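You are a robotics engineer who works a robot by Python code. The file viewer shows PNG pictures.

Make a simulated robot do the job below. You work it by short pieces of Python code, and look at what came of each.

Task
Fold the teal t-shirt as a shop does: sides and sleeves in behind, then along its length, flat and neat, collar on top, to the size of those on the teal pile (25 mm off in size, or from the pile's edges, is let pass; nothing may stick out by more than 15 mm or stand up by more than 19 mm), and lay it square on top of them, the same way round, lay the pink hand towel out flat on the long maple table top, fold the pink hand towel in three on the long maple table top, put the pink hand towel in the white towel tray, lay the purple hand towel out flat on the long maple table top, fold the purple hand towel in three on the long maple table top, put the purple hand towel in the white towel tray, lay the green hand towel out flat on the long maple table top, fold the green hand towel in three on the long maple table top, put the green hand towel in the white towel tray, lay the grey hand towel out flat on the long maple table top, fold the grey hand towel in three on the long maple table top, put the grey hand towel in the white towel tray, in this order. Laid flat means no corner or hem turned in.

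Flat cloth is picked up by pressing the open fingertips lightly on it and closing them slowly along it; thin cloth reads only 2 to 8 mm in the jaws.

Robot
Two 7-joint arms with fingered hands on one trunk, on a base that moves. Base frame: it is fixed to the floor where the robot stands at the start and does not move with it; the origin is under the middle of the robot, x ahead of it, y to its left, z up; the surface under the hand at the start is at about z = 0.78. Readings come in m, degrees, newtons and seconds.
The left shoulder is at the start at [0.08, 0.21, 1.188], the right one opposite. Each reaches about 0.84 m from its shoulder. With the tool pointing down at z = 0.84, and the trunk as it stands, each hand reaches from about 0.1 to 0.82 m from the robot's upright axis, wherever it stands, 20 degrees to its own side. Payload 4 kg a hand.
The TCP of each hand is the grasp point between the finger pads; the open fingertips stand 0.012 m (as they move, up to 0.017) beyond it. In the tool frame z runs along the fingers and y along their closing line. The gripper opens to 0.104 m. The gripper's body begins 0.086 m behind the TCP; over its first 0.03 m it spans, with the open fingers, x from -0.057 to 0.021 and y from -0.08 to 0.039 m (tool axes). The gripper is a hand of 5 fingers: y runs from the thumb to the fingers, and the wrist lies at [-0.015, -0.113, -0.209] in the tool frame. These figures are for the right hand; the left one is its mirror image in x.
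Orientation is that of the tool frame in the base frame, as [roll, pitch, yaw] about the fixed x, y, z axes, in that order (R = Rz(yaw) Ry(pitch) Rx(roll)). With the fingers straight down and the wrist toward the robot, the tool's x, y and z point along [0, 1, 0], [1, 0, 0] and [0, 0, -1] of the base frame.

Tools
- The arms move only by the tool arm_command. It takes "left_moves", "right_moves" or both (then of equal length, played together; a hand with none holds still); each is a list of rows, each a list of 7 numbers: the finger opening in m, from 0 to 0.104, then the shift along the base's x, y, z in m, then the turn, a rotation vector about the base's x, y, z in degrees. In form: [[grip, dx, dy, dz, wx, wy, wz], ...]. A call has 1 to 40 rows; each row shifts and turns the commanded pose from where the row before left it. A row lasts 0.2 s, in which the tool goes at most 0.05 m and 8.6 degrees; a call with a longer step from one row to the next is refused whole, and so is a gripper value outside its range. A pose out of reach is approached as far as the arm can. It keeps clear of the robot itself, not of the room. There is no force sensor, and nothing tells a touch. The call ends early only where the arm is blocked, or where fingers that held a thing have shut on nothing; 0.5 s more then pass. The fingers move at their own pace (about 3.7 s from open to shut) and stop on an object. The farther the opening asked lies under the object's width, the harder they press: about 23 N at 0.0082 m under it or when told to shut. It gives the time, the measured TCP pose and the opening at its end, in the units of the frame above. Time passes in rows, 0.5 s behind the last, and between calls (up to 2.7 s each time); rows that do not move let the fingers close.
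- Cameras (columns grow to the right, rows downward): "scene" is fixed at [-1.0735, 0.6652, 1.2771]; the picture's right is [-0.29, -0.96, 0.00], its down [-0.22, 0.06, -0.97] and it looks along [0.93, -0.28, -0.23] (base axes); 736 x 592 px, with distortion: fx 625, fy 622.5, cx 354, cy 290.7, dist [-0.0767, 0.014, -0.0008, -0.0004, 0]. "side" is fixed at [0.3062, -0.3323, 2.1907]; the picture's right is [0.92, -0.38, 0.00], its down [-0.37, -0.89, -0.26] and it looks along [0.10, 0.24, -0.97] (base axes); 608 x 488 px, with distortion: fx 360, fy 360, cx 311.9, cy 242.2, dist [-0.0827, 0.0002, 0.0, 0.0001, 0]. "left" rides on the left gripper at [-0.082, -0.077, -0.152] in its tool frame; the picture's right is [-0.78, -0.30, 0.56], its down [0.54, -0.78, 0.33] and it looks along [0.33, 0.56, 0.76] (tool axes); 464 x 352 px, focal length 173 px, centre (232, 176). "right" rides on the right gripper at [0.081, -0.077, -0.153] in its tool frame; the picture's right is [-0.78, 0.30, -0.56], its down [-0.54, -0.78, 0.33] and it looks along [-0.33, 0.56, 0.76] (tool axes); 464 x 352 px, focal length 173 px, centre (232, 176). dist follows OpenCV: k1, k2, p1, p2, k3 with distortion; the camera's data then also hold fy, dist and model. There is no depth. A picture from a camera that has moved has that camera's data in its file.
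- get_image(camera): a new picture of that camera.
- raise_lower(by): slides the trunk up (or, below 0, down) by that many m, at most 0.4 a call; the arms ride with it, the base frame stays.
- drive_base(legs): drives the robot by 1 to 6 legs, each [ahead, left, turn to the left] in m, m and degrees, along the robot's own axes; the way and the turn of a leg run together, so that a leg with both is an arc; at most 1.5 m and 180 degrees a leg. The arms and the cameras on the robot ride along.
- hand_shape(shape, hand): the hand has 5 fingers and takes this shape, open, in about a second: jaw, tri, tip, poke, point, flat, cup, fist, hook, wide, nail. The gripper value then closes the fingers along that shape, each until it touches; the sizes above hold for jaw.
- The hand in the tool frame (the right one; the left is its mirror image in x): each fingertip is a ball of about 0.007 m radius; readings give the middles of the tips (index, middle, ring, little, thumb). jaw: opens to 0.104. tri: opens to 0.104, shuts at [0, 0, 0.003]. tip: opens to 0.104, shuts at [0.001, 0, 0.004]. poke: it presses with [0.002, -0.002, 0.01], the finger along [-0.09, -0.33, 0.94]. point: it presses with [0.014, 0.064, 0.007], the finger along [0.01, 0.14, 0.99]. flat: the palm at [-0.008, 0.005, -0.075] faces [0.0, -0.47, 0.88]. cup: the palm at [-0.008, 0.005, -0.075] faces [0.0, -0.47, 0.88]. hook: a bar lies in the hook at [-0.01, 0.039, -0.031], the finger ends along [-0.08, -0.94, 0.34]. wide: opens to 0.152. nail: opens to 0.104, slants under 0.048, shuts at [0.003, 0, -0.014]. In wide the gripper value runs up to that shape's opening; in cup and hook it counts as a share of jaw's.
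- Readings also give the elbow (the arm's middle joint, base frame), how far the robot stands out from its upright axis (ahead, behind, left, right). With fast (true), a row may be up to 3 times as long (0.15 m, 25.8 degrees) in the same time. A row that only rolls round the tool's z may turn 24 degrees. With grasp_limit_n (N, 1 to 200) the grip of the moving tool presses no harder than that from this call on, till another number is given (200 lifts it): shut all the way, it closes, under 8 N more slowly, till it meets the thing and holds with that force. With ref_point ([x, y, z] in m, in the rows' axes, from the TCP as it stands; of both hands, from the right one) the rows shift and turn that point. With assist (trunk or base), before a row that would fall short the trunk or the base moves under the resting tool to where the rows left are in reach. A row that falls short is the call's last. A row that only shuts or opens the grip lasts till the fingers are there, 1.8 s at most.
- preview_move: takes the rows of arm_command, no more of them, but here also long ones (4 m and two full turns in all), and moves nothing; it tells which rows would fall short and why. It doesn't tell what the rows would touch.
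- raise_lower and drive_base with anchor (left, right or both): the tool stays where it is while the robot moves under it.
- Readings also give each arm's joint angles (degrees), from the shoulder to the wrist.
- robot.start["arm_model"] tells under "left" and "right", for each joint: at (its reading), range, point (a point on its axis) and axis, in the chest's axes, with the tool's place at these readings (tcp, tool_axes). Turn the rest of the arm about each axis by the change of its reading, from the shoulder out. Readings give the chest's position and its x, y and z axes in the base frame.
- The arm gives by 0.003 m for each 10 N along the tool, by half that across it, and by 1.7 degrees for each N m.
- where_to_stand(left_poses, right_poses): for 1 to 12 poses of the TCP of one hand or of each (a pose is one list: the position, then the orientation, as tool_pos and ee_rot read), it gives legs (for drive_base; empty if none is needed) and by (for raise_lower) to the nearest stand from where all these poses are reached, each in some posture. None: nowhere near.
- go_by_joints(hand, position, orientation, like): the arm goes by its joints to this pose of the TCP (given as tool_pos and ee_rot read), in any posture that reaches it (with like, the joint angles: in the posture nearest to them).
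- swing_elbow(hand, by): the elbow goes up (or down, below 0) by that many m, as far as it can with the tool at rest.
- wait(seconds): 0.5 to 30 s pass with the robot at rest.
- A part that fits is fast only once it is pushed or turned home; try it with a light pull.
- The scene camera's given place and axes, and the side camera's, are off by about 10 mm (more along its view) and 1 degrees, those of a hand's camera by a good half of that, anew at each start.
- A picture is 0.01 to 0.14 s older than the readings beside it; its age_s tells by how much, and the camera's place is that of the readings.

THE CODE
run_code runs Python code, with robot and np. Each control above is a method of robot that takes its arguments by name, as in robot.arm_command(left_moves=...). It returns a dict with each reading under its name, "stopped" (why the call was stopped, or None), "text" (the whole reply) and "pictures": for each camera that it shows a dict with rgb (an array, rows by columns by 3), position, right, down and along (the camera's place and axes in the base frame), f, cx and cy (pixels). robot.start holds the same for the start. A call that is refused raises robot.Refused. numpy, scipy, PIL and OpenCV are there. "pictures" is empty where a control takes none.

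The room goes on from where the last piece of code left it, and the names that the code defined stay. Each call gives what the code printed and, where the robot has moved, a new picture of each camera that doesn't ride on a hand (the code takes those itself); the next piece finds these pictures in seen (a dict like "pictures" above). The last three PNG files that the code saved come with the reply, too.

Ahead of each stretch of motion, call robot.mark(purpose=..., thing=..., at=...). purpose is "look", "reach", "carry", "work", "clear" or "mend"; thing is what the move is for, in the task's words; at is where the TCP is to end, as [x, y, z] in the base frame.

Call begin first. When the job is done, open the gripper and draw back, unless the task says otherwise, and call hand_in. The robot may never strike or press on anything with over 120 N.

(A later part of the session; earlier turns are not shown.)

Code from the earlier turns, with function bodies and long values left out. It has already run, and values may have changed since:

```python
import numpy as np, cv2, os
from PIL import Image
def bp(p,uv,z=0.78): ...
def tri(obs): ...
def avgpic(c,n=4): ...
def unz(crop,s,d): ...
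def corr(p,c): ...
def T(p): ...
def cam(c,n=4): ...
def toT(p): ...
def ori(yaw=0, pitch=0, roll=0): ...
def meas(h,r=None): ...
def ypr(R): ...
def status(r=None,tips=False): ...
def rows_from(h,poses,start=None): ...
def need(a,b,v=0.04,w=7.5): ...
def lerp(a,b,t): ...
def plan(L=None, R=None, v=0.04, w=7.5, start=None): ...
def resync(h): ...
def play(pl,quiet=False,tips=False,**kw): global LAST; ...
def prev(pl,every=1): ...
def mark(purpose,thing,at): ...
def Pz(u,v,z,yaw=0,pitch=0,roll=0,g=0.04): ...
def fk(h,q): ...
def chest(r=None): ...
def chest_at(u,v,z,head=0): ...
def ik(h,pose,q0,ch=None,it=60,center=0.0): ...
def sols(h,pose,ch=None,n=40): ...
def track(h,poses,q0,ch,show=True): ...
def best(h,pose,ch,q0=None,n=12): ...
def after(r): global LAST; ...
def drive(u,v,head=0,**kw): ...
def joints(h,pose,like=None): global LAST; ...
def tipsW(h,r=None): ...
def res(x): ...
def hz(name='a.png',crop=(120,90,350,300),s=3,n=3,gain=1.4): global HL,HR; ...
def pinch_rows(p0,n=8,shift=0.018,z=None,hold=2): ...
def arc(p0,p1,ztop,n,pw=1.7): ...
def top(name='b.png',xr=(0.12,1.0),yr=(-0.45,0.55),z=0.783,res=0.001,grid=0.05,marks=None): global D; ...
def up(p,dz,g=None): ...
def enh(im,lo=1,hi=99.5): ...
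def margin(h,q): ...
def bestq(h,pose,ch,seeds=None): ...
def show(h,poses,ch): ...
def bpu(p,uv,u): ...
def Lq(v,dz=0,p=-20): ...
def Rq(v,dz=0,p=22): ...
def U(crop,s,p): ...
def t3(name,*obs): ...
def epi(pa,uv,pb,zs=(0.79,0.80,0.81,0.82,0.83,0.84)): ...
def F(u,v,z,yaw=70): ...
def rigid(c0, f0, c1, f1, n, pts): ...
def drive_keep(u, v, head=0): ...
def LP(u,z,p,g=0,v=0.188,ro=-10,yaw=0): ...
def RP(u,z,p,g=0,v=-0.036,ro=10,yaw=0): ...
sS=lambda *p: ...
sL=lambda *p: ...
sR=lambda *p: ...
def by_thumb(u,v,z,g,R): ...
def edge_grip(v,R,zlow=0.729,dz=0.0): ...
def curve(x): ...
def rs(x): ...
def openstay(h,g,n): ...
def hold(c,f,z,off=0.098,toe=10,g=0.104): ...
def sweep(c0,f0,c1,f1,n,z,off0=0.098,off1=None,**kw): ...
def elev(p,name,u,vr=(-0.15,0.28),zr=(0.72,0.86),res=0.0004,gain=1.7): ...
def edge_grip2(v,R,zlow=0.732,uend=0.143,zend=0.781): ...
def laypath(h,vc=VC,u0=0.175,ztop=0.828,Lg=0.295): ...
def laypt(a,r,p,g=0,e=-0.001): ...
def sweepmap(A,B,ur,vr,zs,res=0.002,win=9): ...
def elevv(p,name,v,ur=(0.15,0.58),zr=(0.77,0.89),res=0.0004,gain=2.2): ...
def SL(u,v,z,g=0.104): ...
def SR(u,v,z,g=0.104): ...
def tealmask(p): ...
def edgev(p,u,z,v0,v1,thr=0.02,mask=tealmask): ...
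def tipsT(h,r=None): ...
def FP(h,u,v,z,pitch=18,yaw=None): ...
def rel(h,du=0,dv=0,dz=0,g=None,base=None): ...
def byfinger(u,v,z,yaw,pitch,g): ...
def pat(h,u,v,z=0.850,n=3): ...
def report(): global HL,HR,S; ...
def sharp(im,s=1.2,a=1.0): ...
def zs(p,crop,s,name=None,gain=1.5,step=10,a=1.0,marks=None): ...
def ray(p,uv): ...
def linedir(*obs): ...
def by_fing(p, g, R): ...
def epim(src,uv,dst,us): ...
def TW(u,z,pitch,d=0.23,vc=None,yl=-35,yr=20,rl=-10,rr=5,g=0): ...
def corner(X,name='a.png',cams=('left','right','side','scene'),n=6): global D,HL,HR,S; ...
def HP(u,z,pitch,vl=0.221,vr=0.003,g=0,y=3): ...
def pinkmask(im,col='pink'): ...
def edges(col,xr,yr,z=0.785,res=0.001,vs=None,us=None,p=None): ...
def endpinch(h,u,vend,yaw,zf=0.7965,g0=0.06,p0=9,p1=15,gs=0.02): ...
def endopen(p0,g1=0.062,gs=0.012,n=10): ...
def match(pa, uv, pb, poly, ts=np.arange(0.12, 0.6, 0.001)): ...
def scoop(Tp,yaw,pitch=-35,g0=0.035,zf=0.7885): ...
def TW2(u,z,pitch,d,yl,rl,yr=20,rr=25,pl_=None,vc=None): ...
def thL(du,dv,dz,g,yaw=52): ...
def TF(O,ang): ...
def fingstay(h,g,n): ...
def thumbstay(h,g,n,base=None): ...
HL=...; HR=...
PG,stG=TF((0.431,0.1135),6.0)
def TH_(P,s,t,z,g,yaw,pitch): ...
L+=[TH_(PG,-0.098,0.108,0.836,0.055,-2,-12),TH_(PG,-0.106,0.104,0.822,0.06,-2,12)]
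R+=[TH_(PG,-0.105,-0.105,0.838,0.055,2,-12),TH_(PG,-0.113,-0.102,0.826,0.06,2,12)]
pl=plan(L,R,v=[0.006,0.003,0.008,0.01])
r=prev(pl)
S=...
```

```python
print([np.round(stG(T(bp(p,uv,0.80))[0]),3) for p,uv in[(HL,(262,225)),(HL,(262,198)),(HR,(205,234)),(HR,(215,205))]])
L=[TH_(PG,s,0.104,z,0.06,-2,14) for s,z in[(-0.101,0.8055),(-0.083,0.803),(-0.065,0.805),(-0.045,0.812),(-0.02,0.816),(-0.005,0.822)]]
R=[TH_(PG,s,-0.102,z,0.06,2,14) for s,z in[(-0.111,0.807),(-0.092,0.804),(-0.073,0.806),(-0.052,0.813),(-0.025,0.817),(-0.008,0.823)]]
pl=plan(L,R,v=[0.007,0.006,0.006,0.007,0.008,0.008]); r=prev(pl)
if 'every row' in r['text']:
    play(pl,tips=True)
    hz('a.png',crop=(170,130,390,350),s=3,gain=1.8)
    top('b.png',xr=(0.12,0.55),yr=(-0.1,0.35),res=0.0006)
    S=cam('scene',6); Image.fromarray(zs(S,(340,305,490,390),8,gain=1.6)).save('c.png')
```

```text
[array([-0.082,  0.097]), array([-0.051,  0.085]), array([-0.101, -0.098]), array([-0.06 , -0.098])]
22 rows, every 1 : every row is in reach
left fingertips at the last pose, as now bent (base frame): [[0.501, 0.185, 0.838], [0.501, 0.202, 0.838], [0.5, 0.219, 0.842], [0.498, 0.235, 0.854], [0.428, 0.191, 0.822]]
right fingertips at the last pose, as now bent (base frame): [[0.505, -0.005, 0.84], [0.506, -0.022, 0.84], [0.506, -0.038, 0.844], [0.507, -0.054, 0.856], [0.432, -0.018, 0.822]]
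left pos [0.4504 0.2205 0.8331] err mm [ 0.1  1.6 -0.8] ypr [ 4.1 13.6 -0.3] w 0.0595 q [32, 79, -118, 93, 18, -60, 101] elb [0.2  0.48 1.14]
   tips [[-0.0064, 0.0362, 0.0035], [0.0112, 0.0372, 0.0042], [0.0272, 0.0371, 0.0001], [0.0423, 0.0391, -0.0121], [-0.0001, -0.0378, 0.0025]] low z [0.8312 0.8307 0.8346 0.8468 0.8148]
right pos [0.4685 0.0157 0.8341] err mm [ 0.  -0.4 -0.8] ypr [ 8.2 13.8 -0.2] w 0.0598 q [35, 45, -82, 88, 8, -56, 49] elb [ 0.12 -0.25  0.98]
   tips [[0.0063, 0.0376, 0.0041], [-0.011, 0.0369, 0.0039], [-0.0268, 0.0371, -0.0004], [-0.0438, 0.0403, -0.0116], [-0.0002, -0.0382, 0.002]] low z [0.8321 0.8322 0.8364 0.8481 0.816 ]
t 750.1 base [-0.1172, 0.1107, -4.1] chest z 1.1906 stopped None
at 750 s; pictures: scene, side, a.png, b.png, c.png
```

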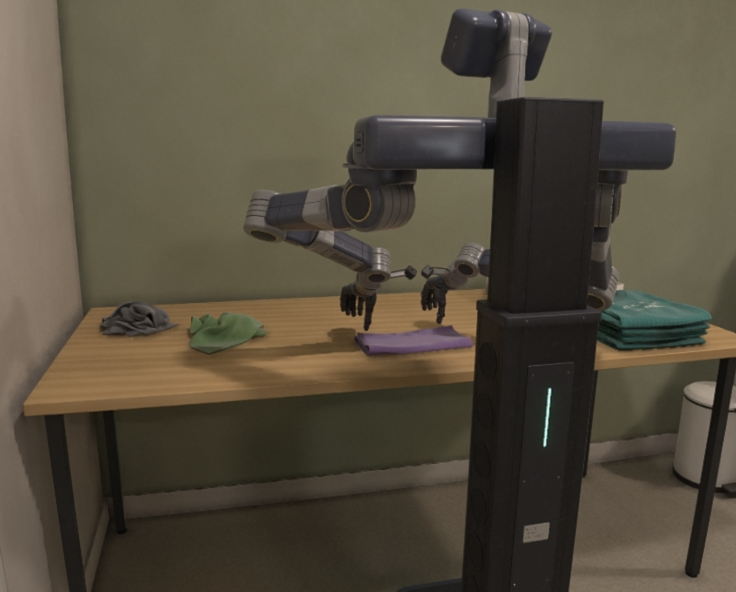

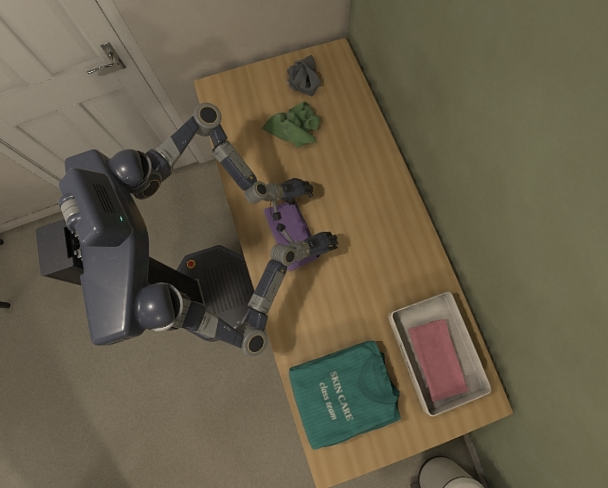

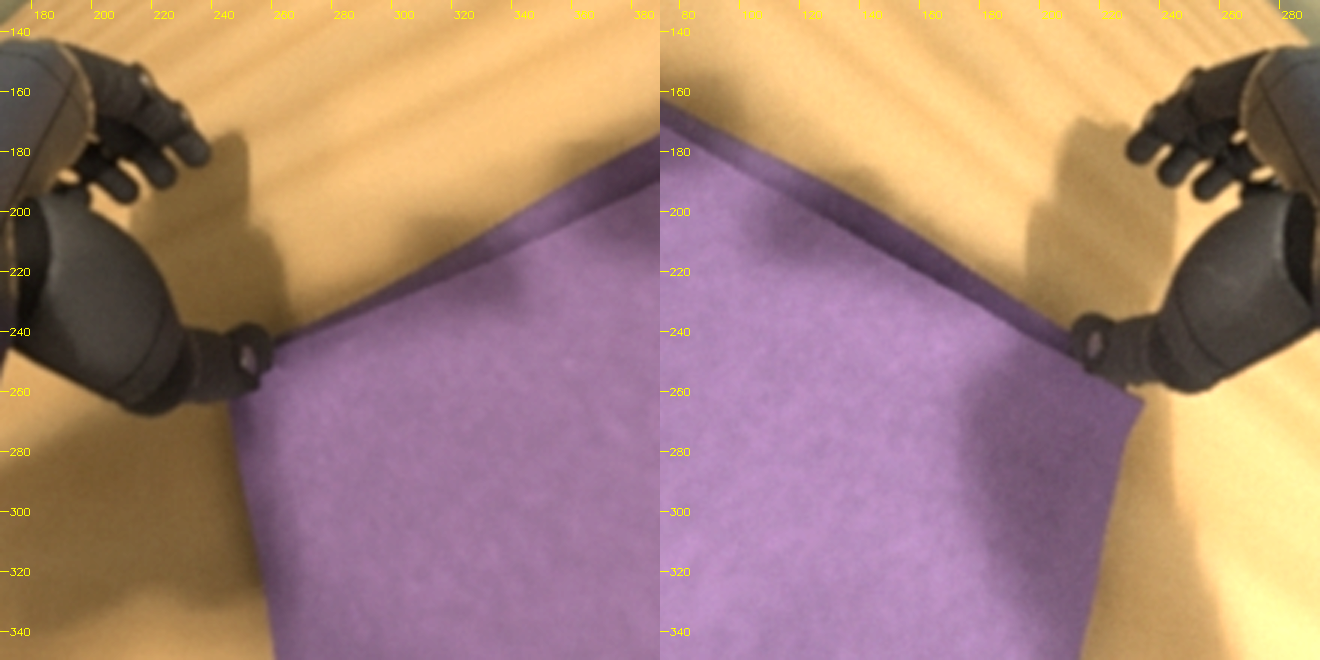

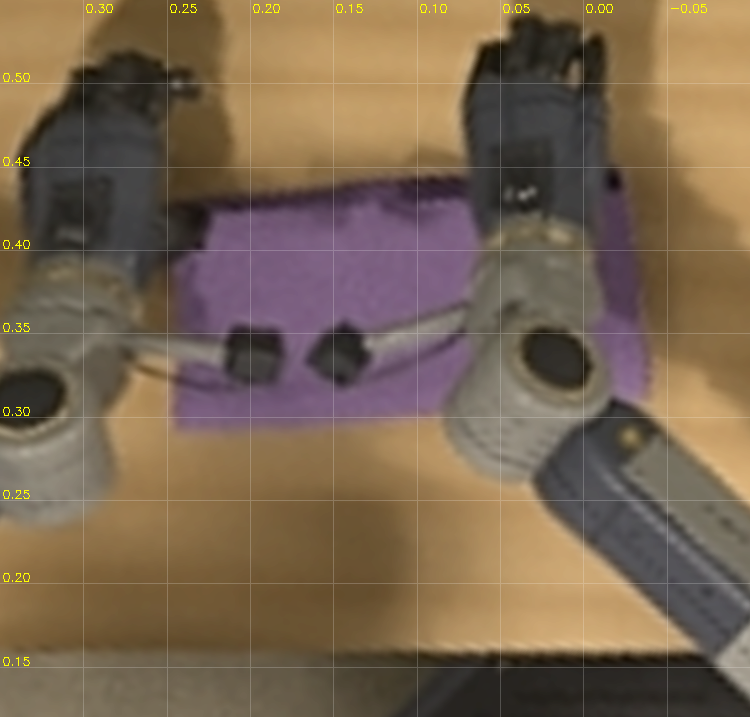

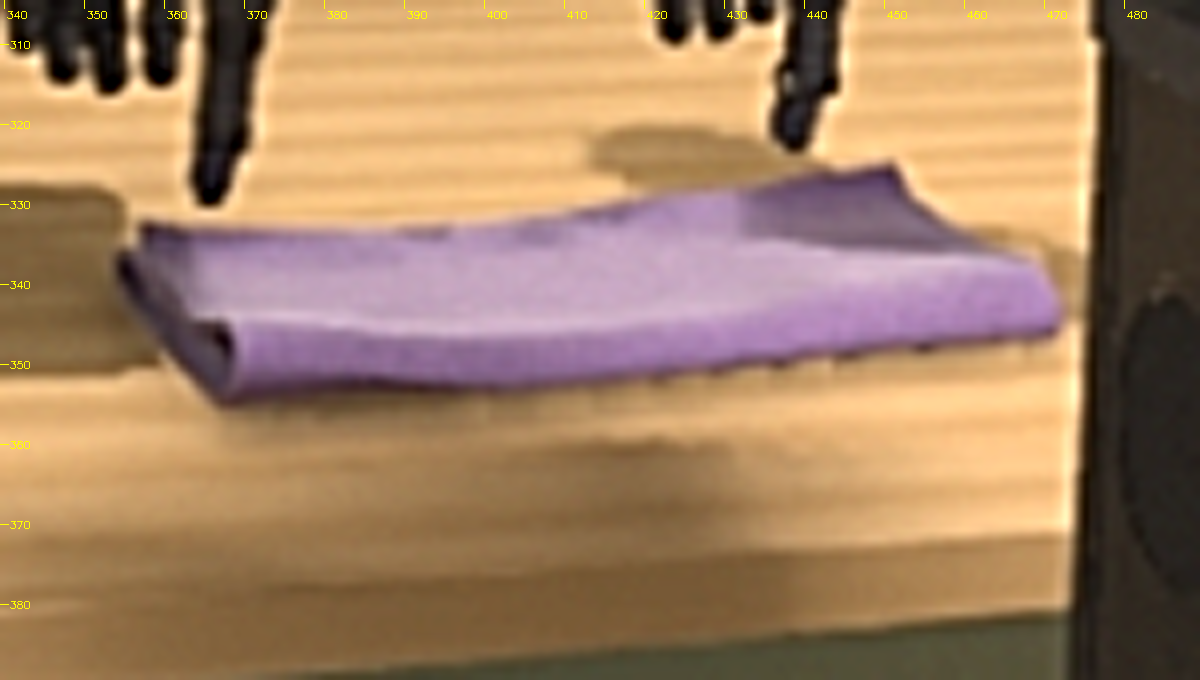

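```python
preL,rowsL=endpinch('left',0.357,0.247,-87); preR,rowsR=endpinch('right',0.377,-0.031,93)
mark('reach','purple hand towel',preL[-1][0])
L=[Pz(0.42,0.245,0.87,yaw=-35,pitch=10,g=0.06),preL[0],preL[1]]
R=[Pz(0.44,-0.025,0.87,yaw=45,pitch=10,g=0.06),preR[0],preR[1]]
pl=plan(L,R,v=[0.03,0.03,0.012],w=8); r=prev(pl)
if 'every row' in r['text']:
    play(pl,tips=True)
    hz('a.png',crop=(170,130,350,310),s=3.5,gain=1.8)
    top('b.png',xr=(0.12,0.55),yr=(-0.1,0.35),res=0.0006)
```

```text
15 rows, every 1 : every row is in reach
left fingertips at the last pose, as now bent (base frame): [[0.362, 0.16, 0.808], [0.379, 0.16, 0.808], [0.396, 0.159, 0.812], [0.411, 0.16, 0.824], [0.369, 0.234, 0.798]]
right fingertips at the last pose, as now bent (base frame): [[0.372, 0.01, 0.809], [0.389, 0.009, 0.809], [0.405, 0.009, 0.813], [0.421, 0.009, 0.825], [0.379, -0.065, 0.798]]
left pos [0.3549 0.2205 0.8058] err mm [-0.2  1.4 -0.9] ypr [-87.    8.9  -0.2] w 0.0595 q [38, 89, -134, 76, -9, 38, 74] elb [0.19 0.5  1.2 ]
   tips [[-0.0064, 0.0362, 0.0035], [0.0112, 0.0372, 0.0042], [0.0272, 0.0371, 0.0001], [0.0423, 0.0391, -0.0121], [-0.0001, -0.0378, 0.0025]] low z [0.801  0.8004 0.8043 0.8167 0.7905]
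right pos [ 0.3796 -0.0039  0.8062] err mm [ 0.7 -0.8 -0.5] ypr [93.   9.2 -0.1] w 0.0598 q [40, 60, -88, 65, 109, -66, -82] elb [ 0.14 -0.29  1.04]
   tips [[0.0063, 0.0376, 0.0041], [-0.011, 0.0369, 0.0039], [-0.0268, 0.0371, -0.0004], [-0.0438, 0.0403, -0.0116], [-0.0002, -0.0382, 0.002]] low z [0.8012 0.8013 0.8056 0.8172 0.7911]
t 753.9 base [-0.1172, 0.1107, -4.1] chest z 1.1932 stopped None
at 754 s; pictures: scene, side, a.png, b.png
```

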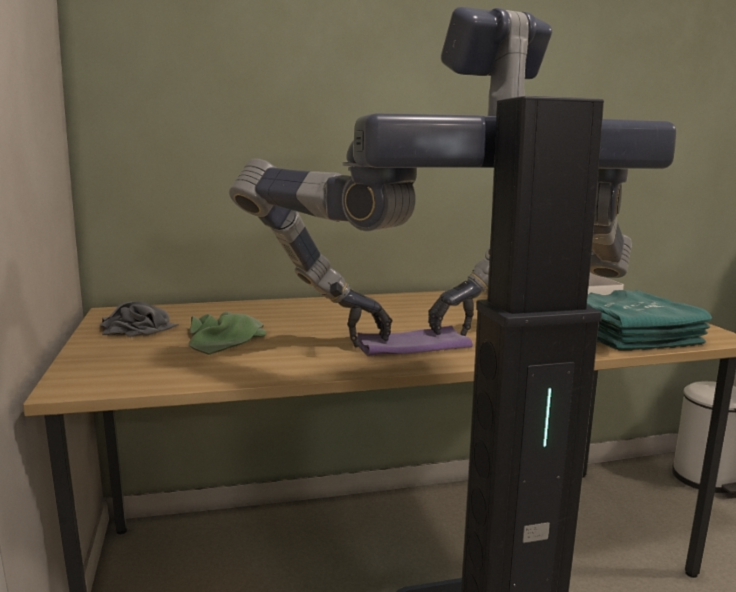

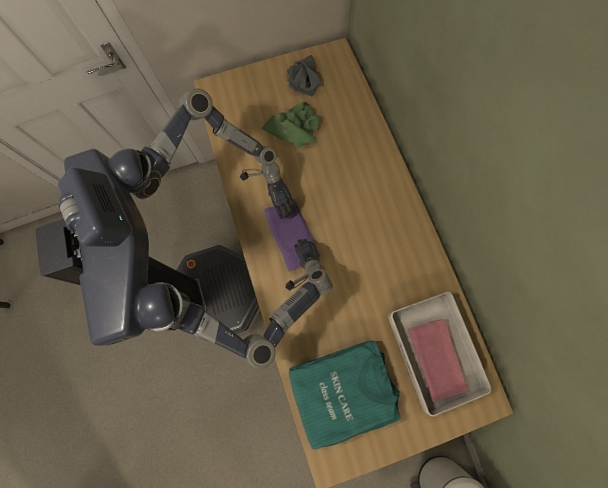

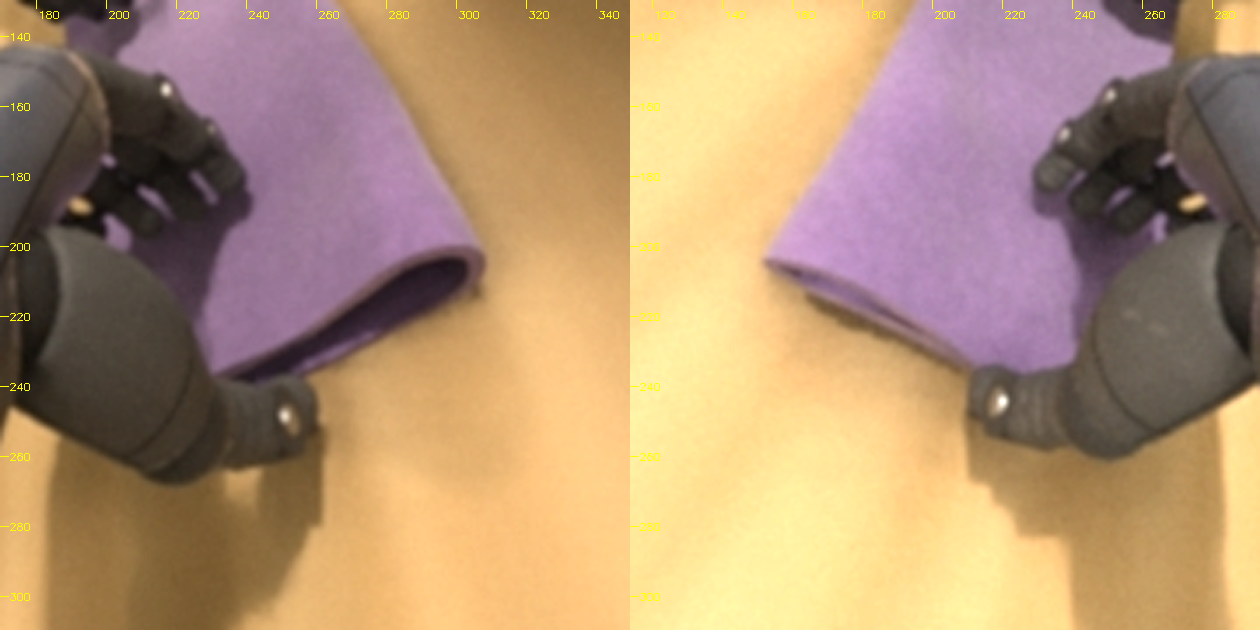

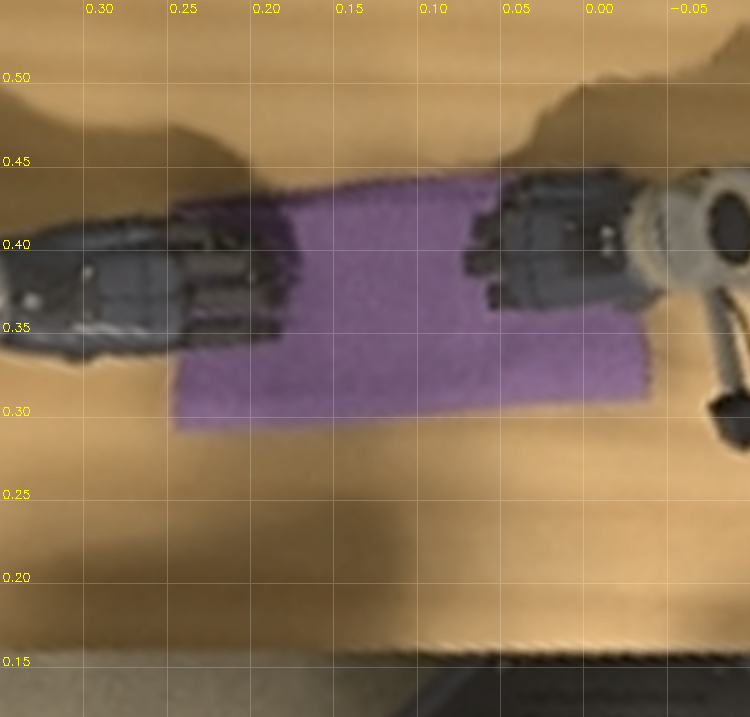

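```python
print(np.round(T(bp(HR,(205,232),0.779)),3),np.round(T(bp(HL,(262,235),0.779)),3))
preL,rowsL=endpinch('left',0.357,0.247,-87); preR,rowsR=endpinch('right',0.377,-0.033,93)
pl=plan([preL[2]]+rowsL,[preR[2]]+rowsR,v=0.007); play(pl,tips=True)
hz('a.png',crop=(170,130,350,310),s=3.5,gain=1.8)
S=cam('scene',6); Image.fromarray(zs(S,(340,305,490,390),8,gain=1.6)).save('c.png')
```

```text
[[ 0.373 -0.031  0.779]] [[0.348 0.246 0.779]]
left pos [0.3559 0.1964 0.7977] err mm [-0.2 -0.1  1.7] ypr [-87.1  15.1  -0.4] w 0.0143 q [38, 83, -130, 72, -8, 40, 69] elb [0.19 0.51 1.17]
   tips [[-0.0065, 0.0155, 0.0042], [0.0111, 0.0158, 0.0028], [0.0286, 0.0119, -0.0005], [0.0427, 0.0119, -0.0129], [-0.0023, -0.0044, 0.0]] low z [0.7907 0.792  0.7941 0.806  0.7896]
right pos [0.3774 0.0174 0.7983] err mm [-0.6 -0.2  2.3] ypr [93.1 15.2  0. ] w 0.0123 q [39, 56, -85, 61, 111, -66, -87] elb [ 0.14 -0.28  1.02]
   tips [[0.0052, 0.014, 0.0039], [-0.0115, 0.015, 0.0028], [-0.0274, 0.0107, 0.0001], [-0.0429, 0.0124, -0.0125], [0.002, -0.0044, -0.0001]] low z [0.7912 0.7925 0.794  0.8066 0.7902]
t 758.0 base [-0.1172, 0.1107, -4.1] chest z 1.1933 stopped None
at 758 s; pictures: scene, side, a.png, c.png
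```

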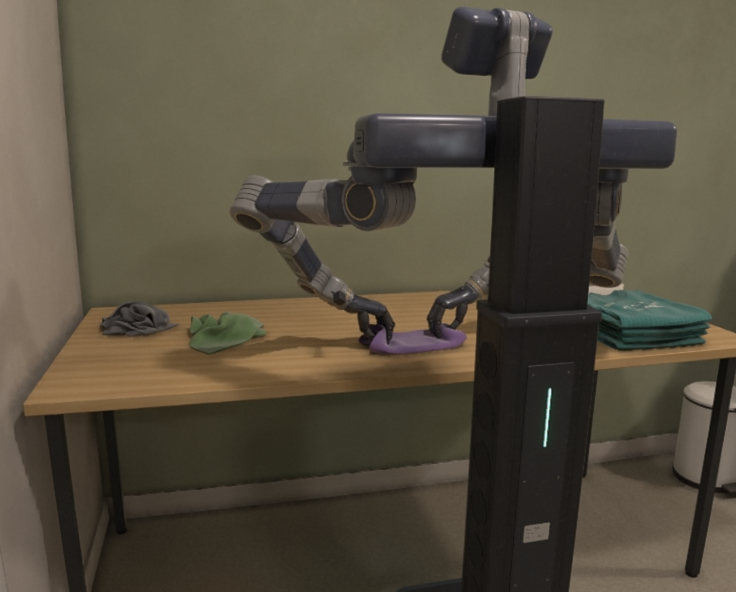

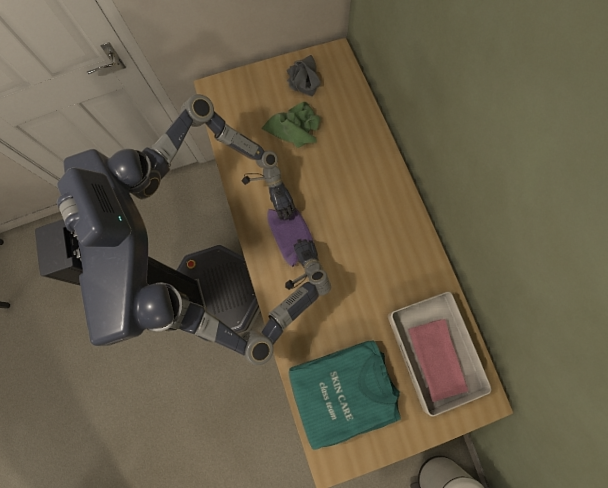

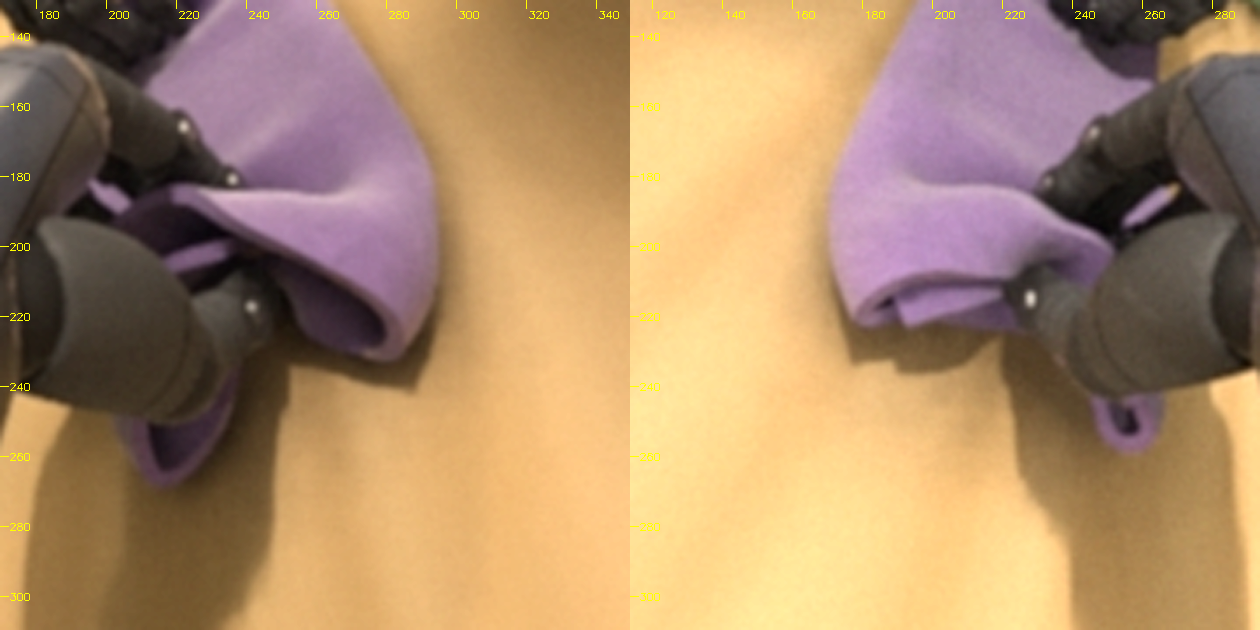

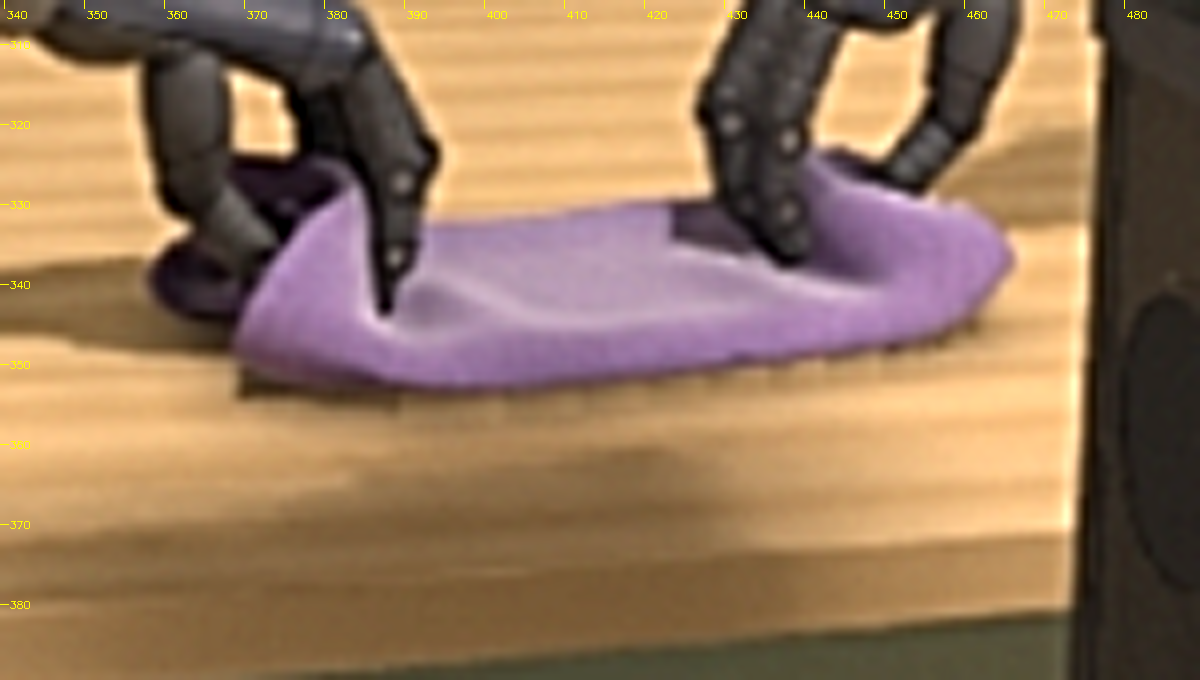

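```python
def EP(u,vc,z,pitch,d=0.183,g=0,ang=0):
    a=np.radians(ang); o=np.array([-np.sin(a),np.cos(a)])*d/2
    return Pz(u+o[0],vc+o[1],z,yaw=-90+ang,pitch=pitch,g=g),Pz(u-o[0],vc-o[1],z,yaw=90+ang,pitch=pitch,g=g)
mark('carry','purple hand towel',(0.728,-0.445,0.825))
W=[EP(0.367,0.107,0.82,14,0.181,ang=6),EP(0.375,0.10,0.87,10,0.182,ang=4)]
pl=plan([w[0] for w in W],[w[1] for w in W],v=[0.008,0.015]); play(pl,tips=True)
hz('a.png',crop=(170,130,350,310),s=3.5,gain=1.8)
S=cam('scene',6); Image.fromarray(zs(S,(340,275,490,360),8,gain=1.6)).save('c.png')
```

```text
left pos [0.3689 0.1913 0.8698] err mm [ 0.2  0.5 -0.2] ypr [-85.9   9.8  -0.3] w 0.0091 q [35, 98, -130, 80, -6, 38, 81] elb [0.19 0.49 1.25]
   tips [[-0.0057, 0.0146, 0.0032], [0.0118, 0.014, 0.0046], [0.028, 0.0108, 0.0006], [0.0427, 0.0101, -0.013], [-0.0021, -0.0053, 0.0016]] low z [0.8622 0.8606 0.8639 0.8771 0.8603]
right pos [0.3813 0.0087 0.8704] err mm [-0.  -0.5  0.4] ypr [94.  10.1  0.2] w 0.0112 q [40, 66, -84, 70, 110, -69, -74] elb [ 0.15 -0.3   1.07]
   tips [[0.0075, 0.0139, 0.005], [-0.0112, 0.0143, 0.0027], [-0.0278, 0.0099, 0.0011], [-0.0423, 0.0114, -0.0127], [0.0019, -0.0052, 0.0016]] low z [0.8609 0.8632 0.864  0.8778 0.8609]
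t 760.2 base [-0.1172, 0.1107, -4.1] chest z 1.1907 stopped None
at 760 s; pictures: scene, side, a.png, c.png
```

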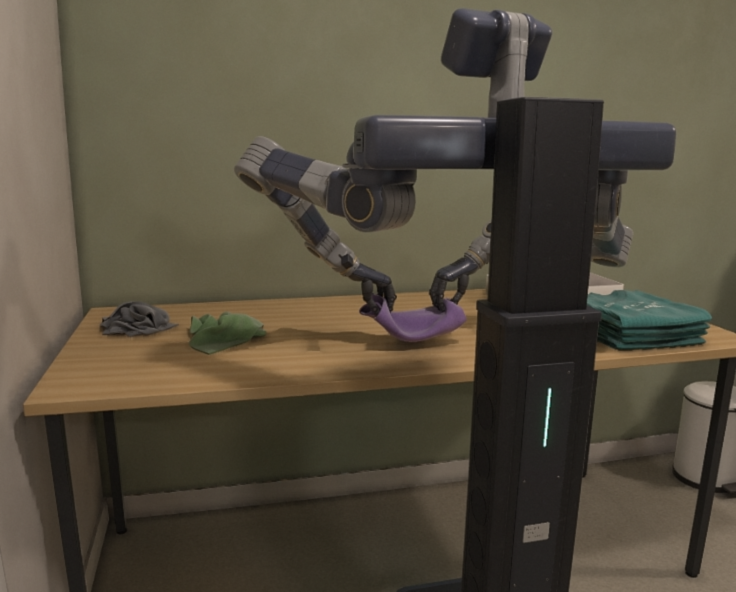

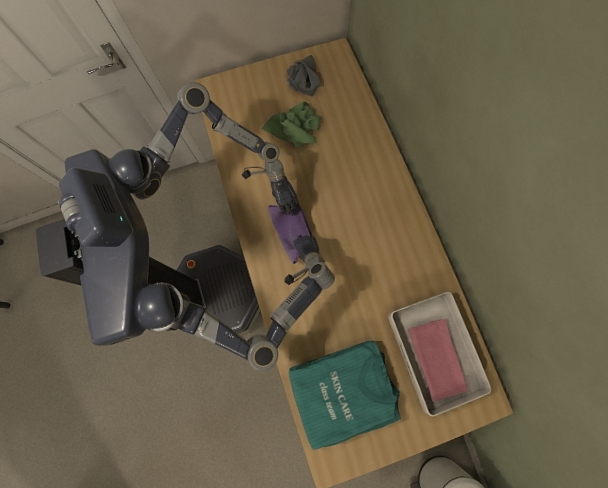

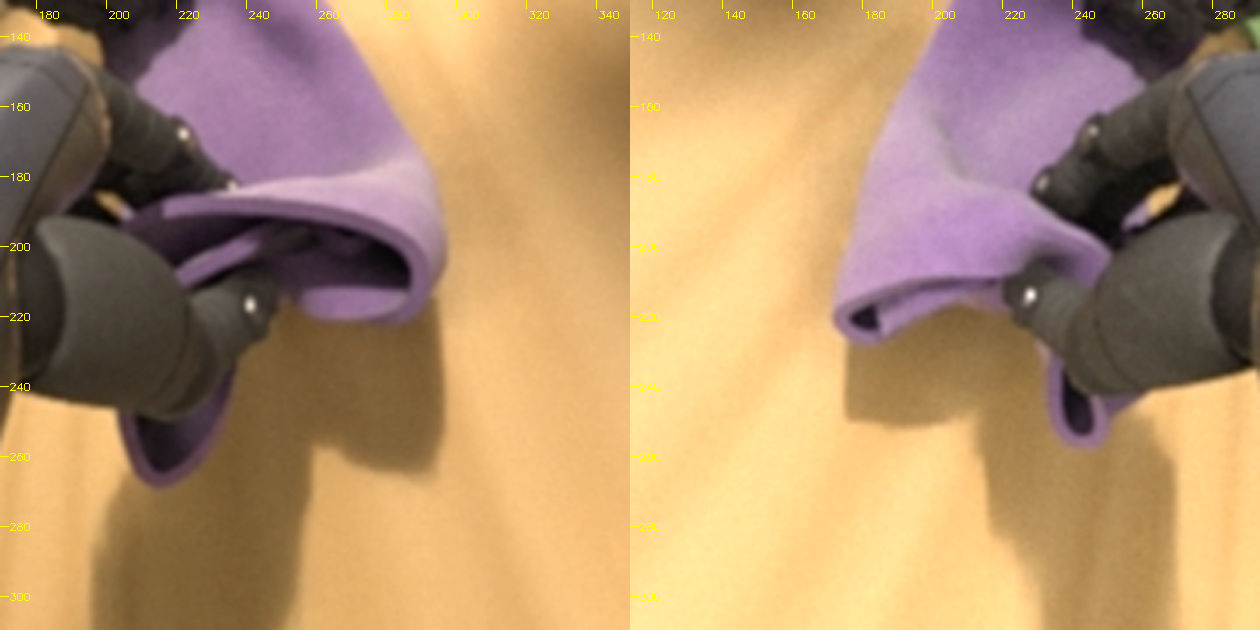

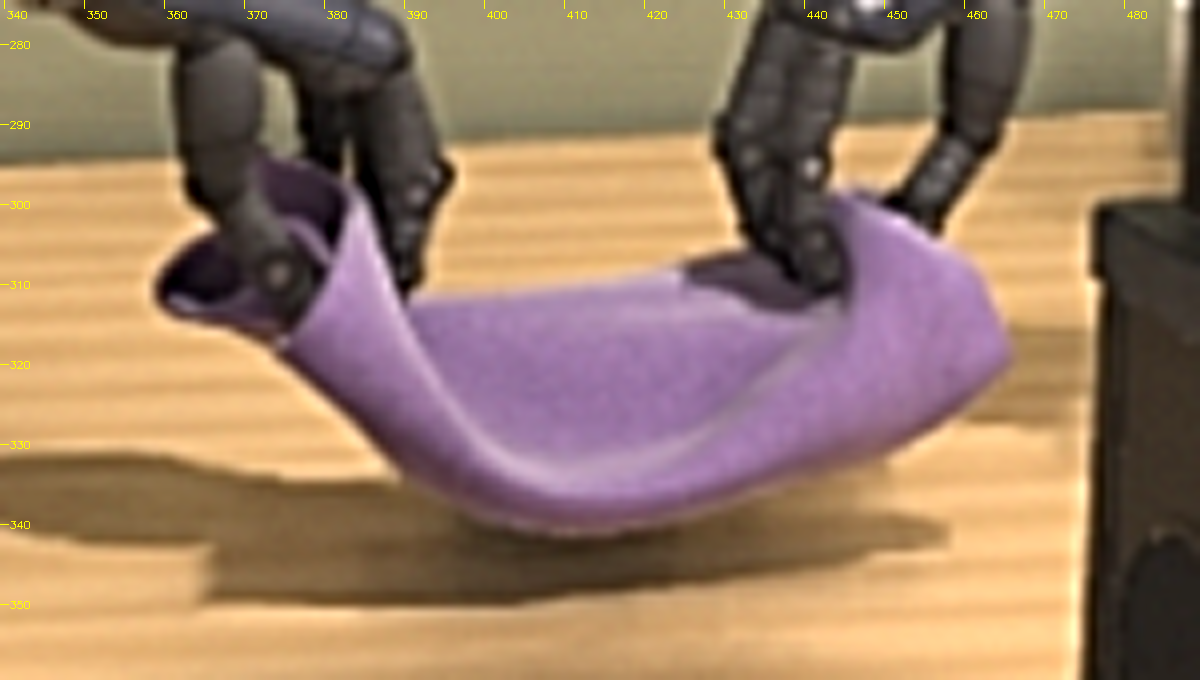

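```python
W=[EP(0.41,0.075,0.935,7,0.187,ang=2),EP(0.465,0.02,0.965,5,0.19,ang=0)]
pl=plan([w[0] for w in W],[w[1] for w in W],v=[0.02,0.02]); r=prev(pl)
if 'every row' in r['text']:
    play(pl)
    drive(0.115,-0.45)
    status()
    top('b.png',xr=(0.15,0.95),yr=(-0.85,-0.2),z=0.80,res=0.001)
    hz('a.png',crop=(100,60,464,352),s=2,gain=1.4)
```

```text
9 rows, every 1 : every row is in reach
left fingertips at the last pose, as now bent (base frame): [[0.465, 0.072, 0.962], [0.483, 0.071, 0.962], [0.499, 0.074, 0.965], [0.514, 0.075, 0.977], [0.47, 0.092, 0.963]]
right fingertips at the last pose, as now bent (base frame): [[0.453, -0.09, 0.962], [0.471, -0.091, 0.963], [0.487, -0.096, 0.965], [0.502, -0.097, 0.978], [0.457, -0.109, 0.963]]
left pos [0.4655 0.1132 0.9657] err mm [ 0.5 -1.8  0.7] ypr [-90.    4.9  -0.3] w 0.0084 q [14, 103, -125, 52, -13, 58, 99] elb [0.24 0.39 1.27]
right pos [ 0.4652 -0.0742  0.966 ] err mm [0.2 0.8 1. ] ypr [90.2  5.3 -0.1] w 0.0109 q [34, 81, -77, 49, 116, -84, -78] elb [ 0.19 -0.29  1.14]
t 762.6 base [-0.1172, 0.1107, -4.1] chest z 1.191 stopped None
left pos [ 0.7004 -0.4536  0.9656] err mm [0. 0. 0.] ypr [-90.8   5.   -0.4] w 0.0084 q [14, 102, -125, 51, -13, 58, 99] elb [ 0.48 -0.17  1.27]
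right pos [ 0.6984 -0.6411  0.9658] err mm [0. 0. 0.] ypr [89.6  5.2 -0.1] w 0.0109 q [34, 81, -77, 49, 116, -84, -78] elb [ 0.42 -0.86  1.14]
t 766.5 base [0.081, -0.4642, -4.5] chest z 1.191 stopped None
base T [ 0.11  -0.458  0.   ]
left pos [ 0.7004 -0.4536  0.9656] err mm [0. 0. 0.] ypr [-90.8   5.   -0.4] w 0.0084 q [14, 102, -125, 51, -13, 58, 99] elb [ 0.48 -0.17  1.27]
right pos [ 0.6984 -0.6411  0.9658] err mm [0. 0. 0.] ypr [89.6  5.2 -0.1] w 0.0109 q [34, 81, -77, 49, 116, -84, -78] elb [ 0.42 -0.86  1.14]
t 766.5 base [0.081, -0.4642, -4.5] chest z 1.191 stopped None
at 766 s; pictures: scene, side, b.png, a.png
```

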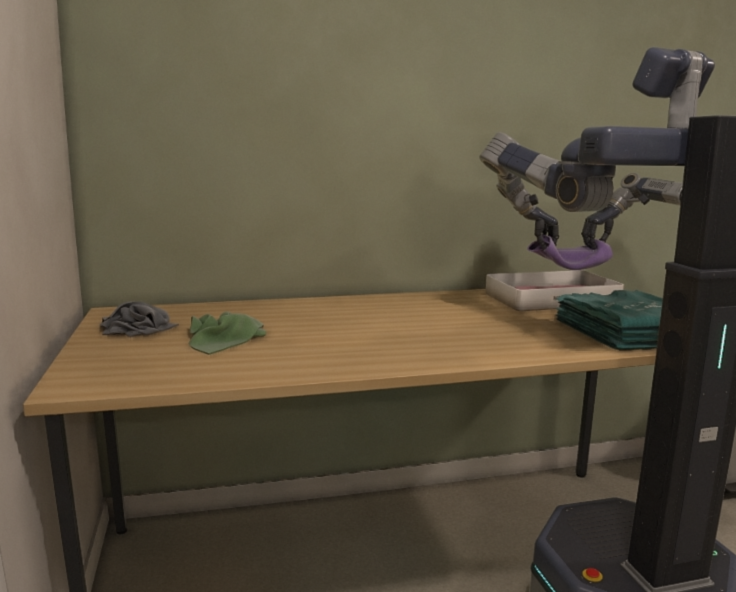

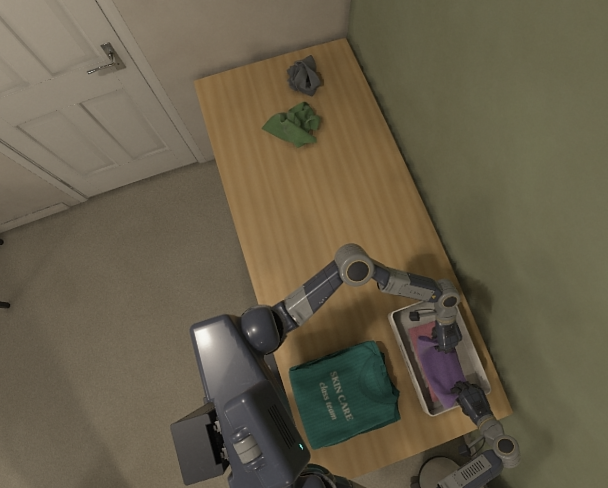

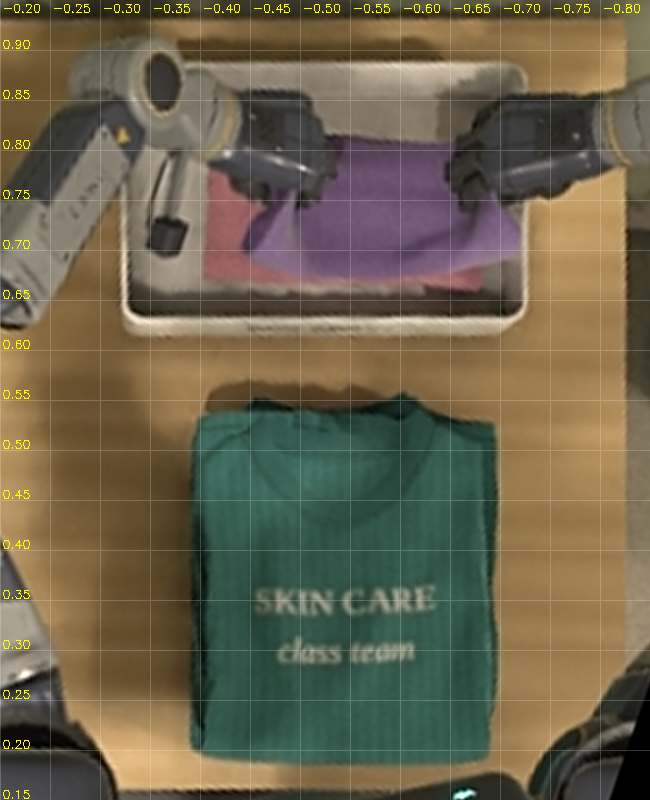

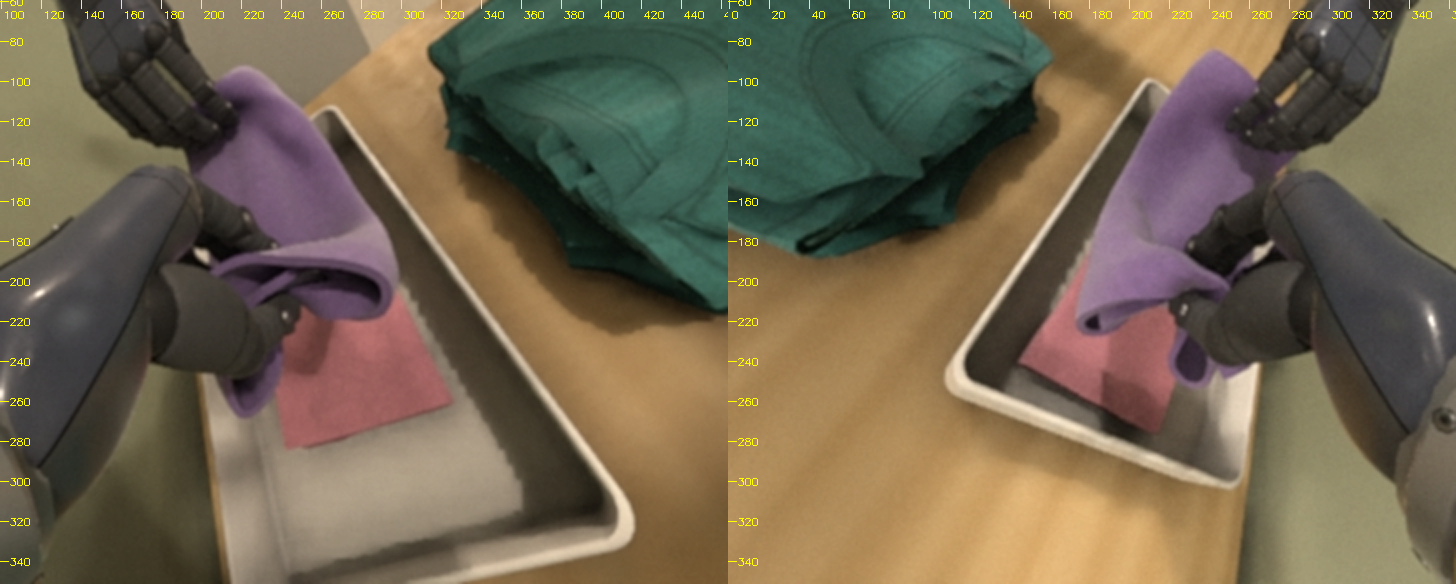

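```python
for uu in(0.732,0.728,0.724):
    W=[EP(0.715,-0.538,0.91,6,0.19),EP(uu,-0.536,0.852,8,0.188),EP(uu,-0.538,0.823,9,0.18)]
    pl=plan([w[0] for w in W],[w[1] for w in W],v=[0.02,0.015,0.008]); r=prev(pl)
    if 'every row' in r['text']: break
print(uu)
if 'every row' in r['text']:
    play(pl,tips=True)
    hz('a.png',crop=(170,130,350,310),s=3.5,gain=1.6)
    top('b.png',xr=(0.58,0.95),yr=(-0.78,-0.28),z=0.81,res=0.0006)
```

```text
12 rows, every 1 : every row is in reach
left fingertips at the last pose, as now bent (base frame): [[0.695, -0.506, 0.822], [0.712, -0.507, 0.822], [0.729, -0.503, 0.824], [0.744, -0.503, 0.837], [0.699, -0.486, 0.822]]
right fingertips at the last pose, as now bent (base frame): [[0.684, -0.657, 0.821], [0.701, -0.658, 0.822], [0.718, -0.663, 0.824], [0.733, -0.666, 0.837], [0.687, -0.676, 0.821]]
0.732
left pos [ 0.7318 -0.4477  0.8232] err mm [-0.2  0.3  0.2] ypr [-89.9   9.   -0.2] w 0.008 q [6, 78, -122, 24, -14, 62, 84] elb [ 0.49 -0.21  1.14]
   tips [[-0.0066, 0.0147, 0.0037], [0.0104, 0.0132, 0.0044], [0.0267, 0.0068, -0.0001], [0.0432, 0.0085, -0.0114], [-0.0018, -0.0051, 0.0016]] low z [0.8149 0.8139 0.8173 0.8286 0.8138]
right pos [ 0.7311 -0.6271  0.8234] err mm [-0.9  0.9  0.4] ypr [90.2  8.8  0.1] w 0.0109 q [17, 70, -74, 14, 116, -82, -103] elb [ 0.45 -0.77  1.09]
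   tips [[0.0075, 0.0139, 0.005], [-0.0094, 0.0146, 0.003], [-0.0279, 0.0099, 0.0005], [-0.0423, 0.0114, -0.0127], [0.0019, -0.0052, 0.0016]] low z [0.8136 0.8157 0.8174 0.8306 0.814 ]
t 770.2 base [0.081, -0.4643, -4.5] chest z 1.1909 stopped None
at 770 s; pictures: scene, side, a.png, b.png
```

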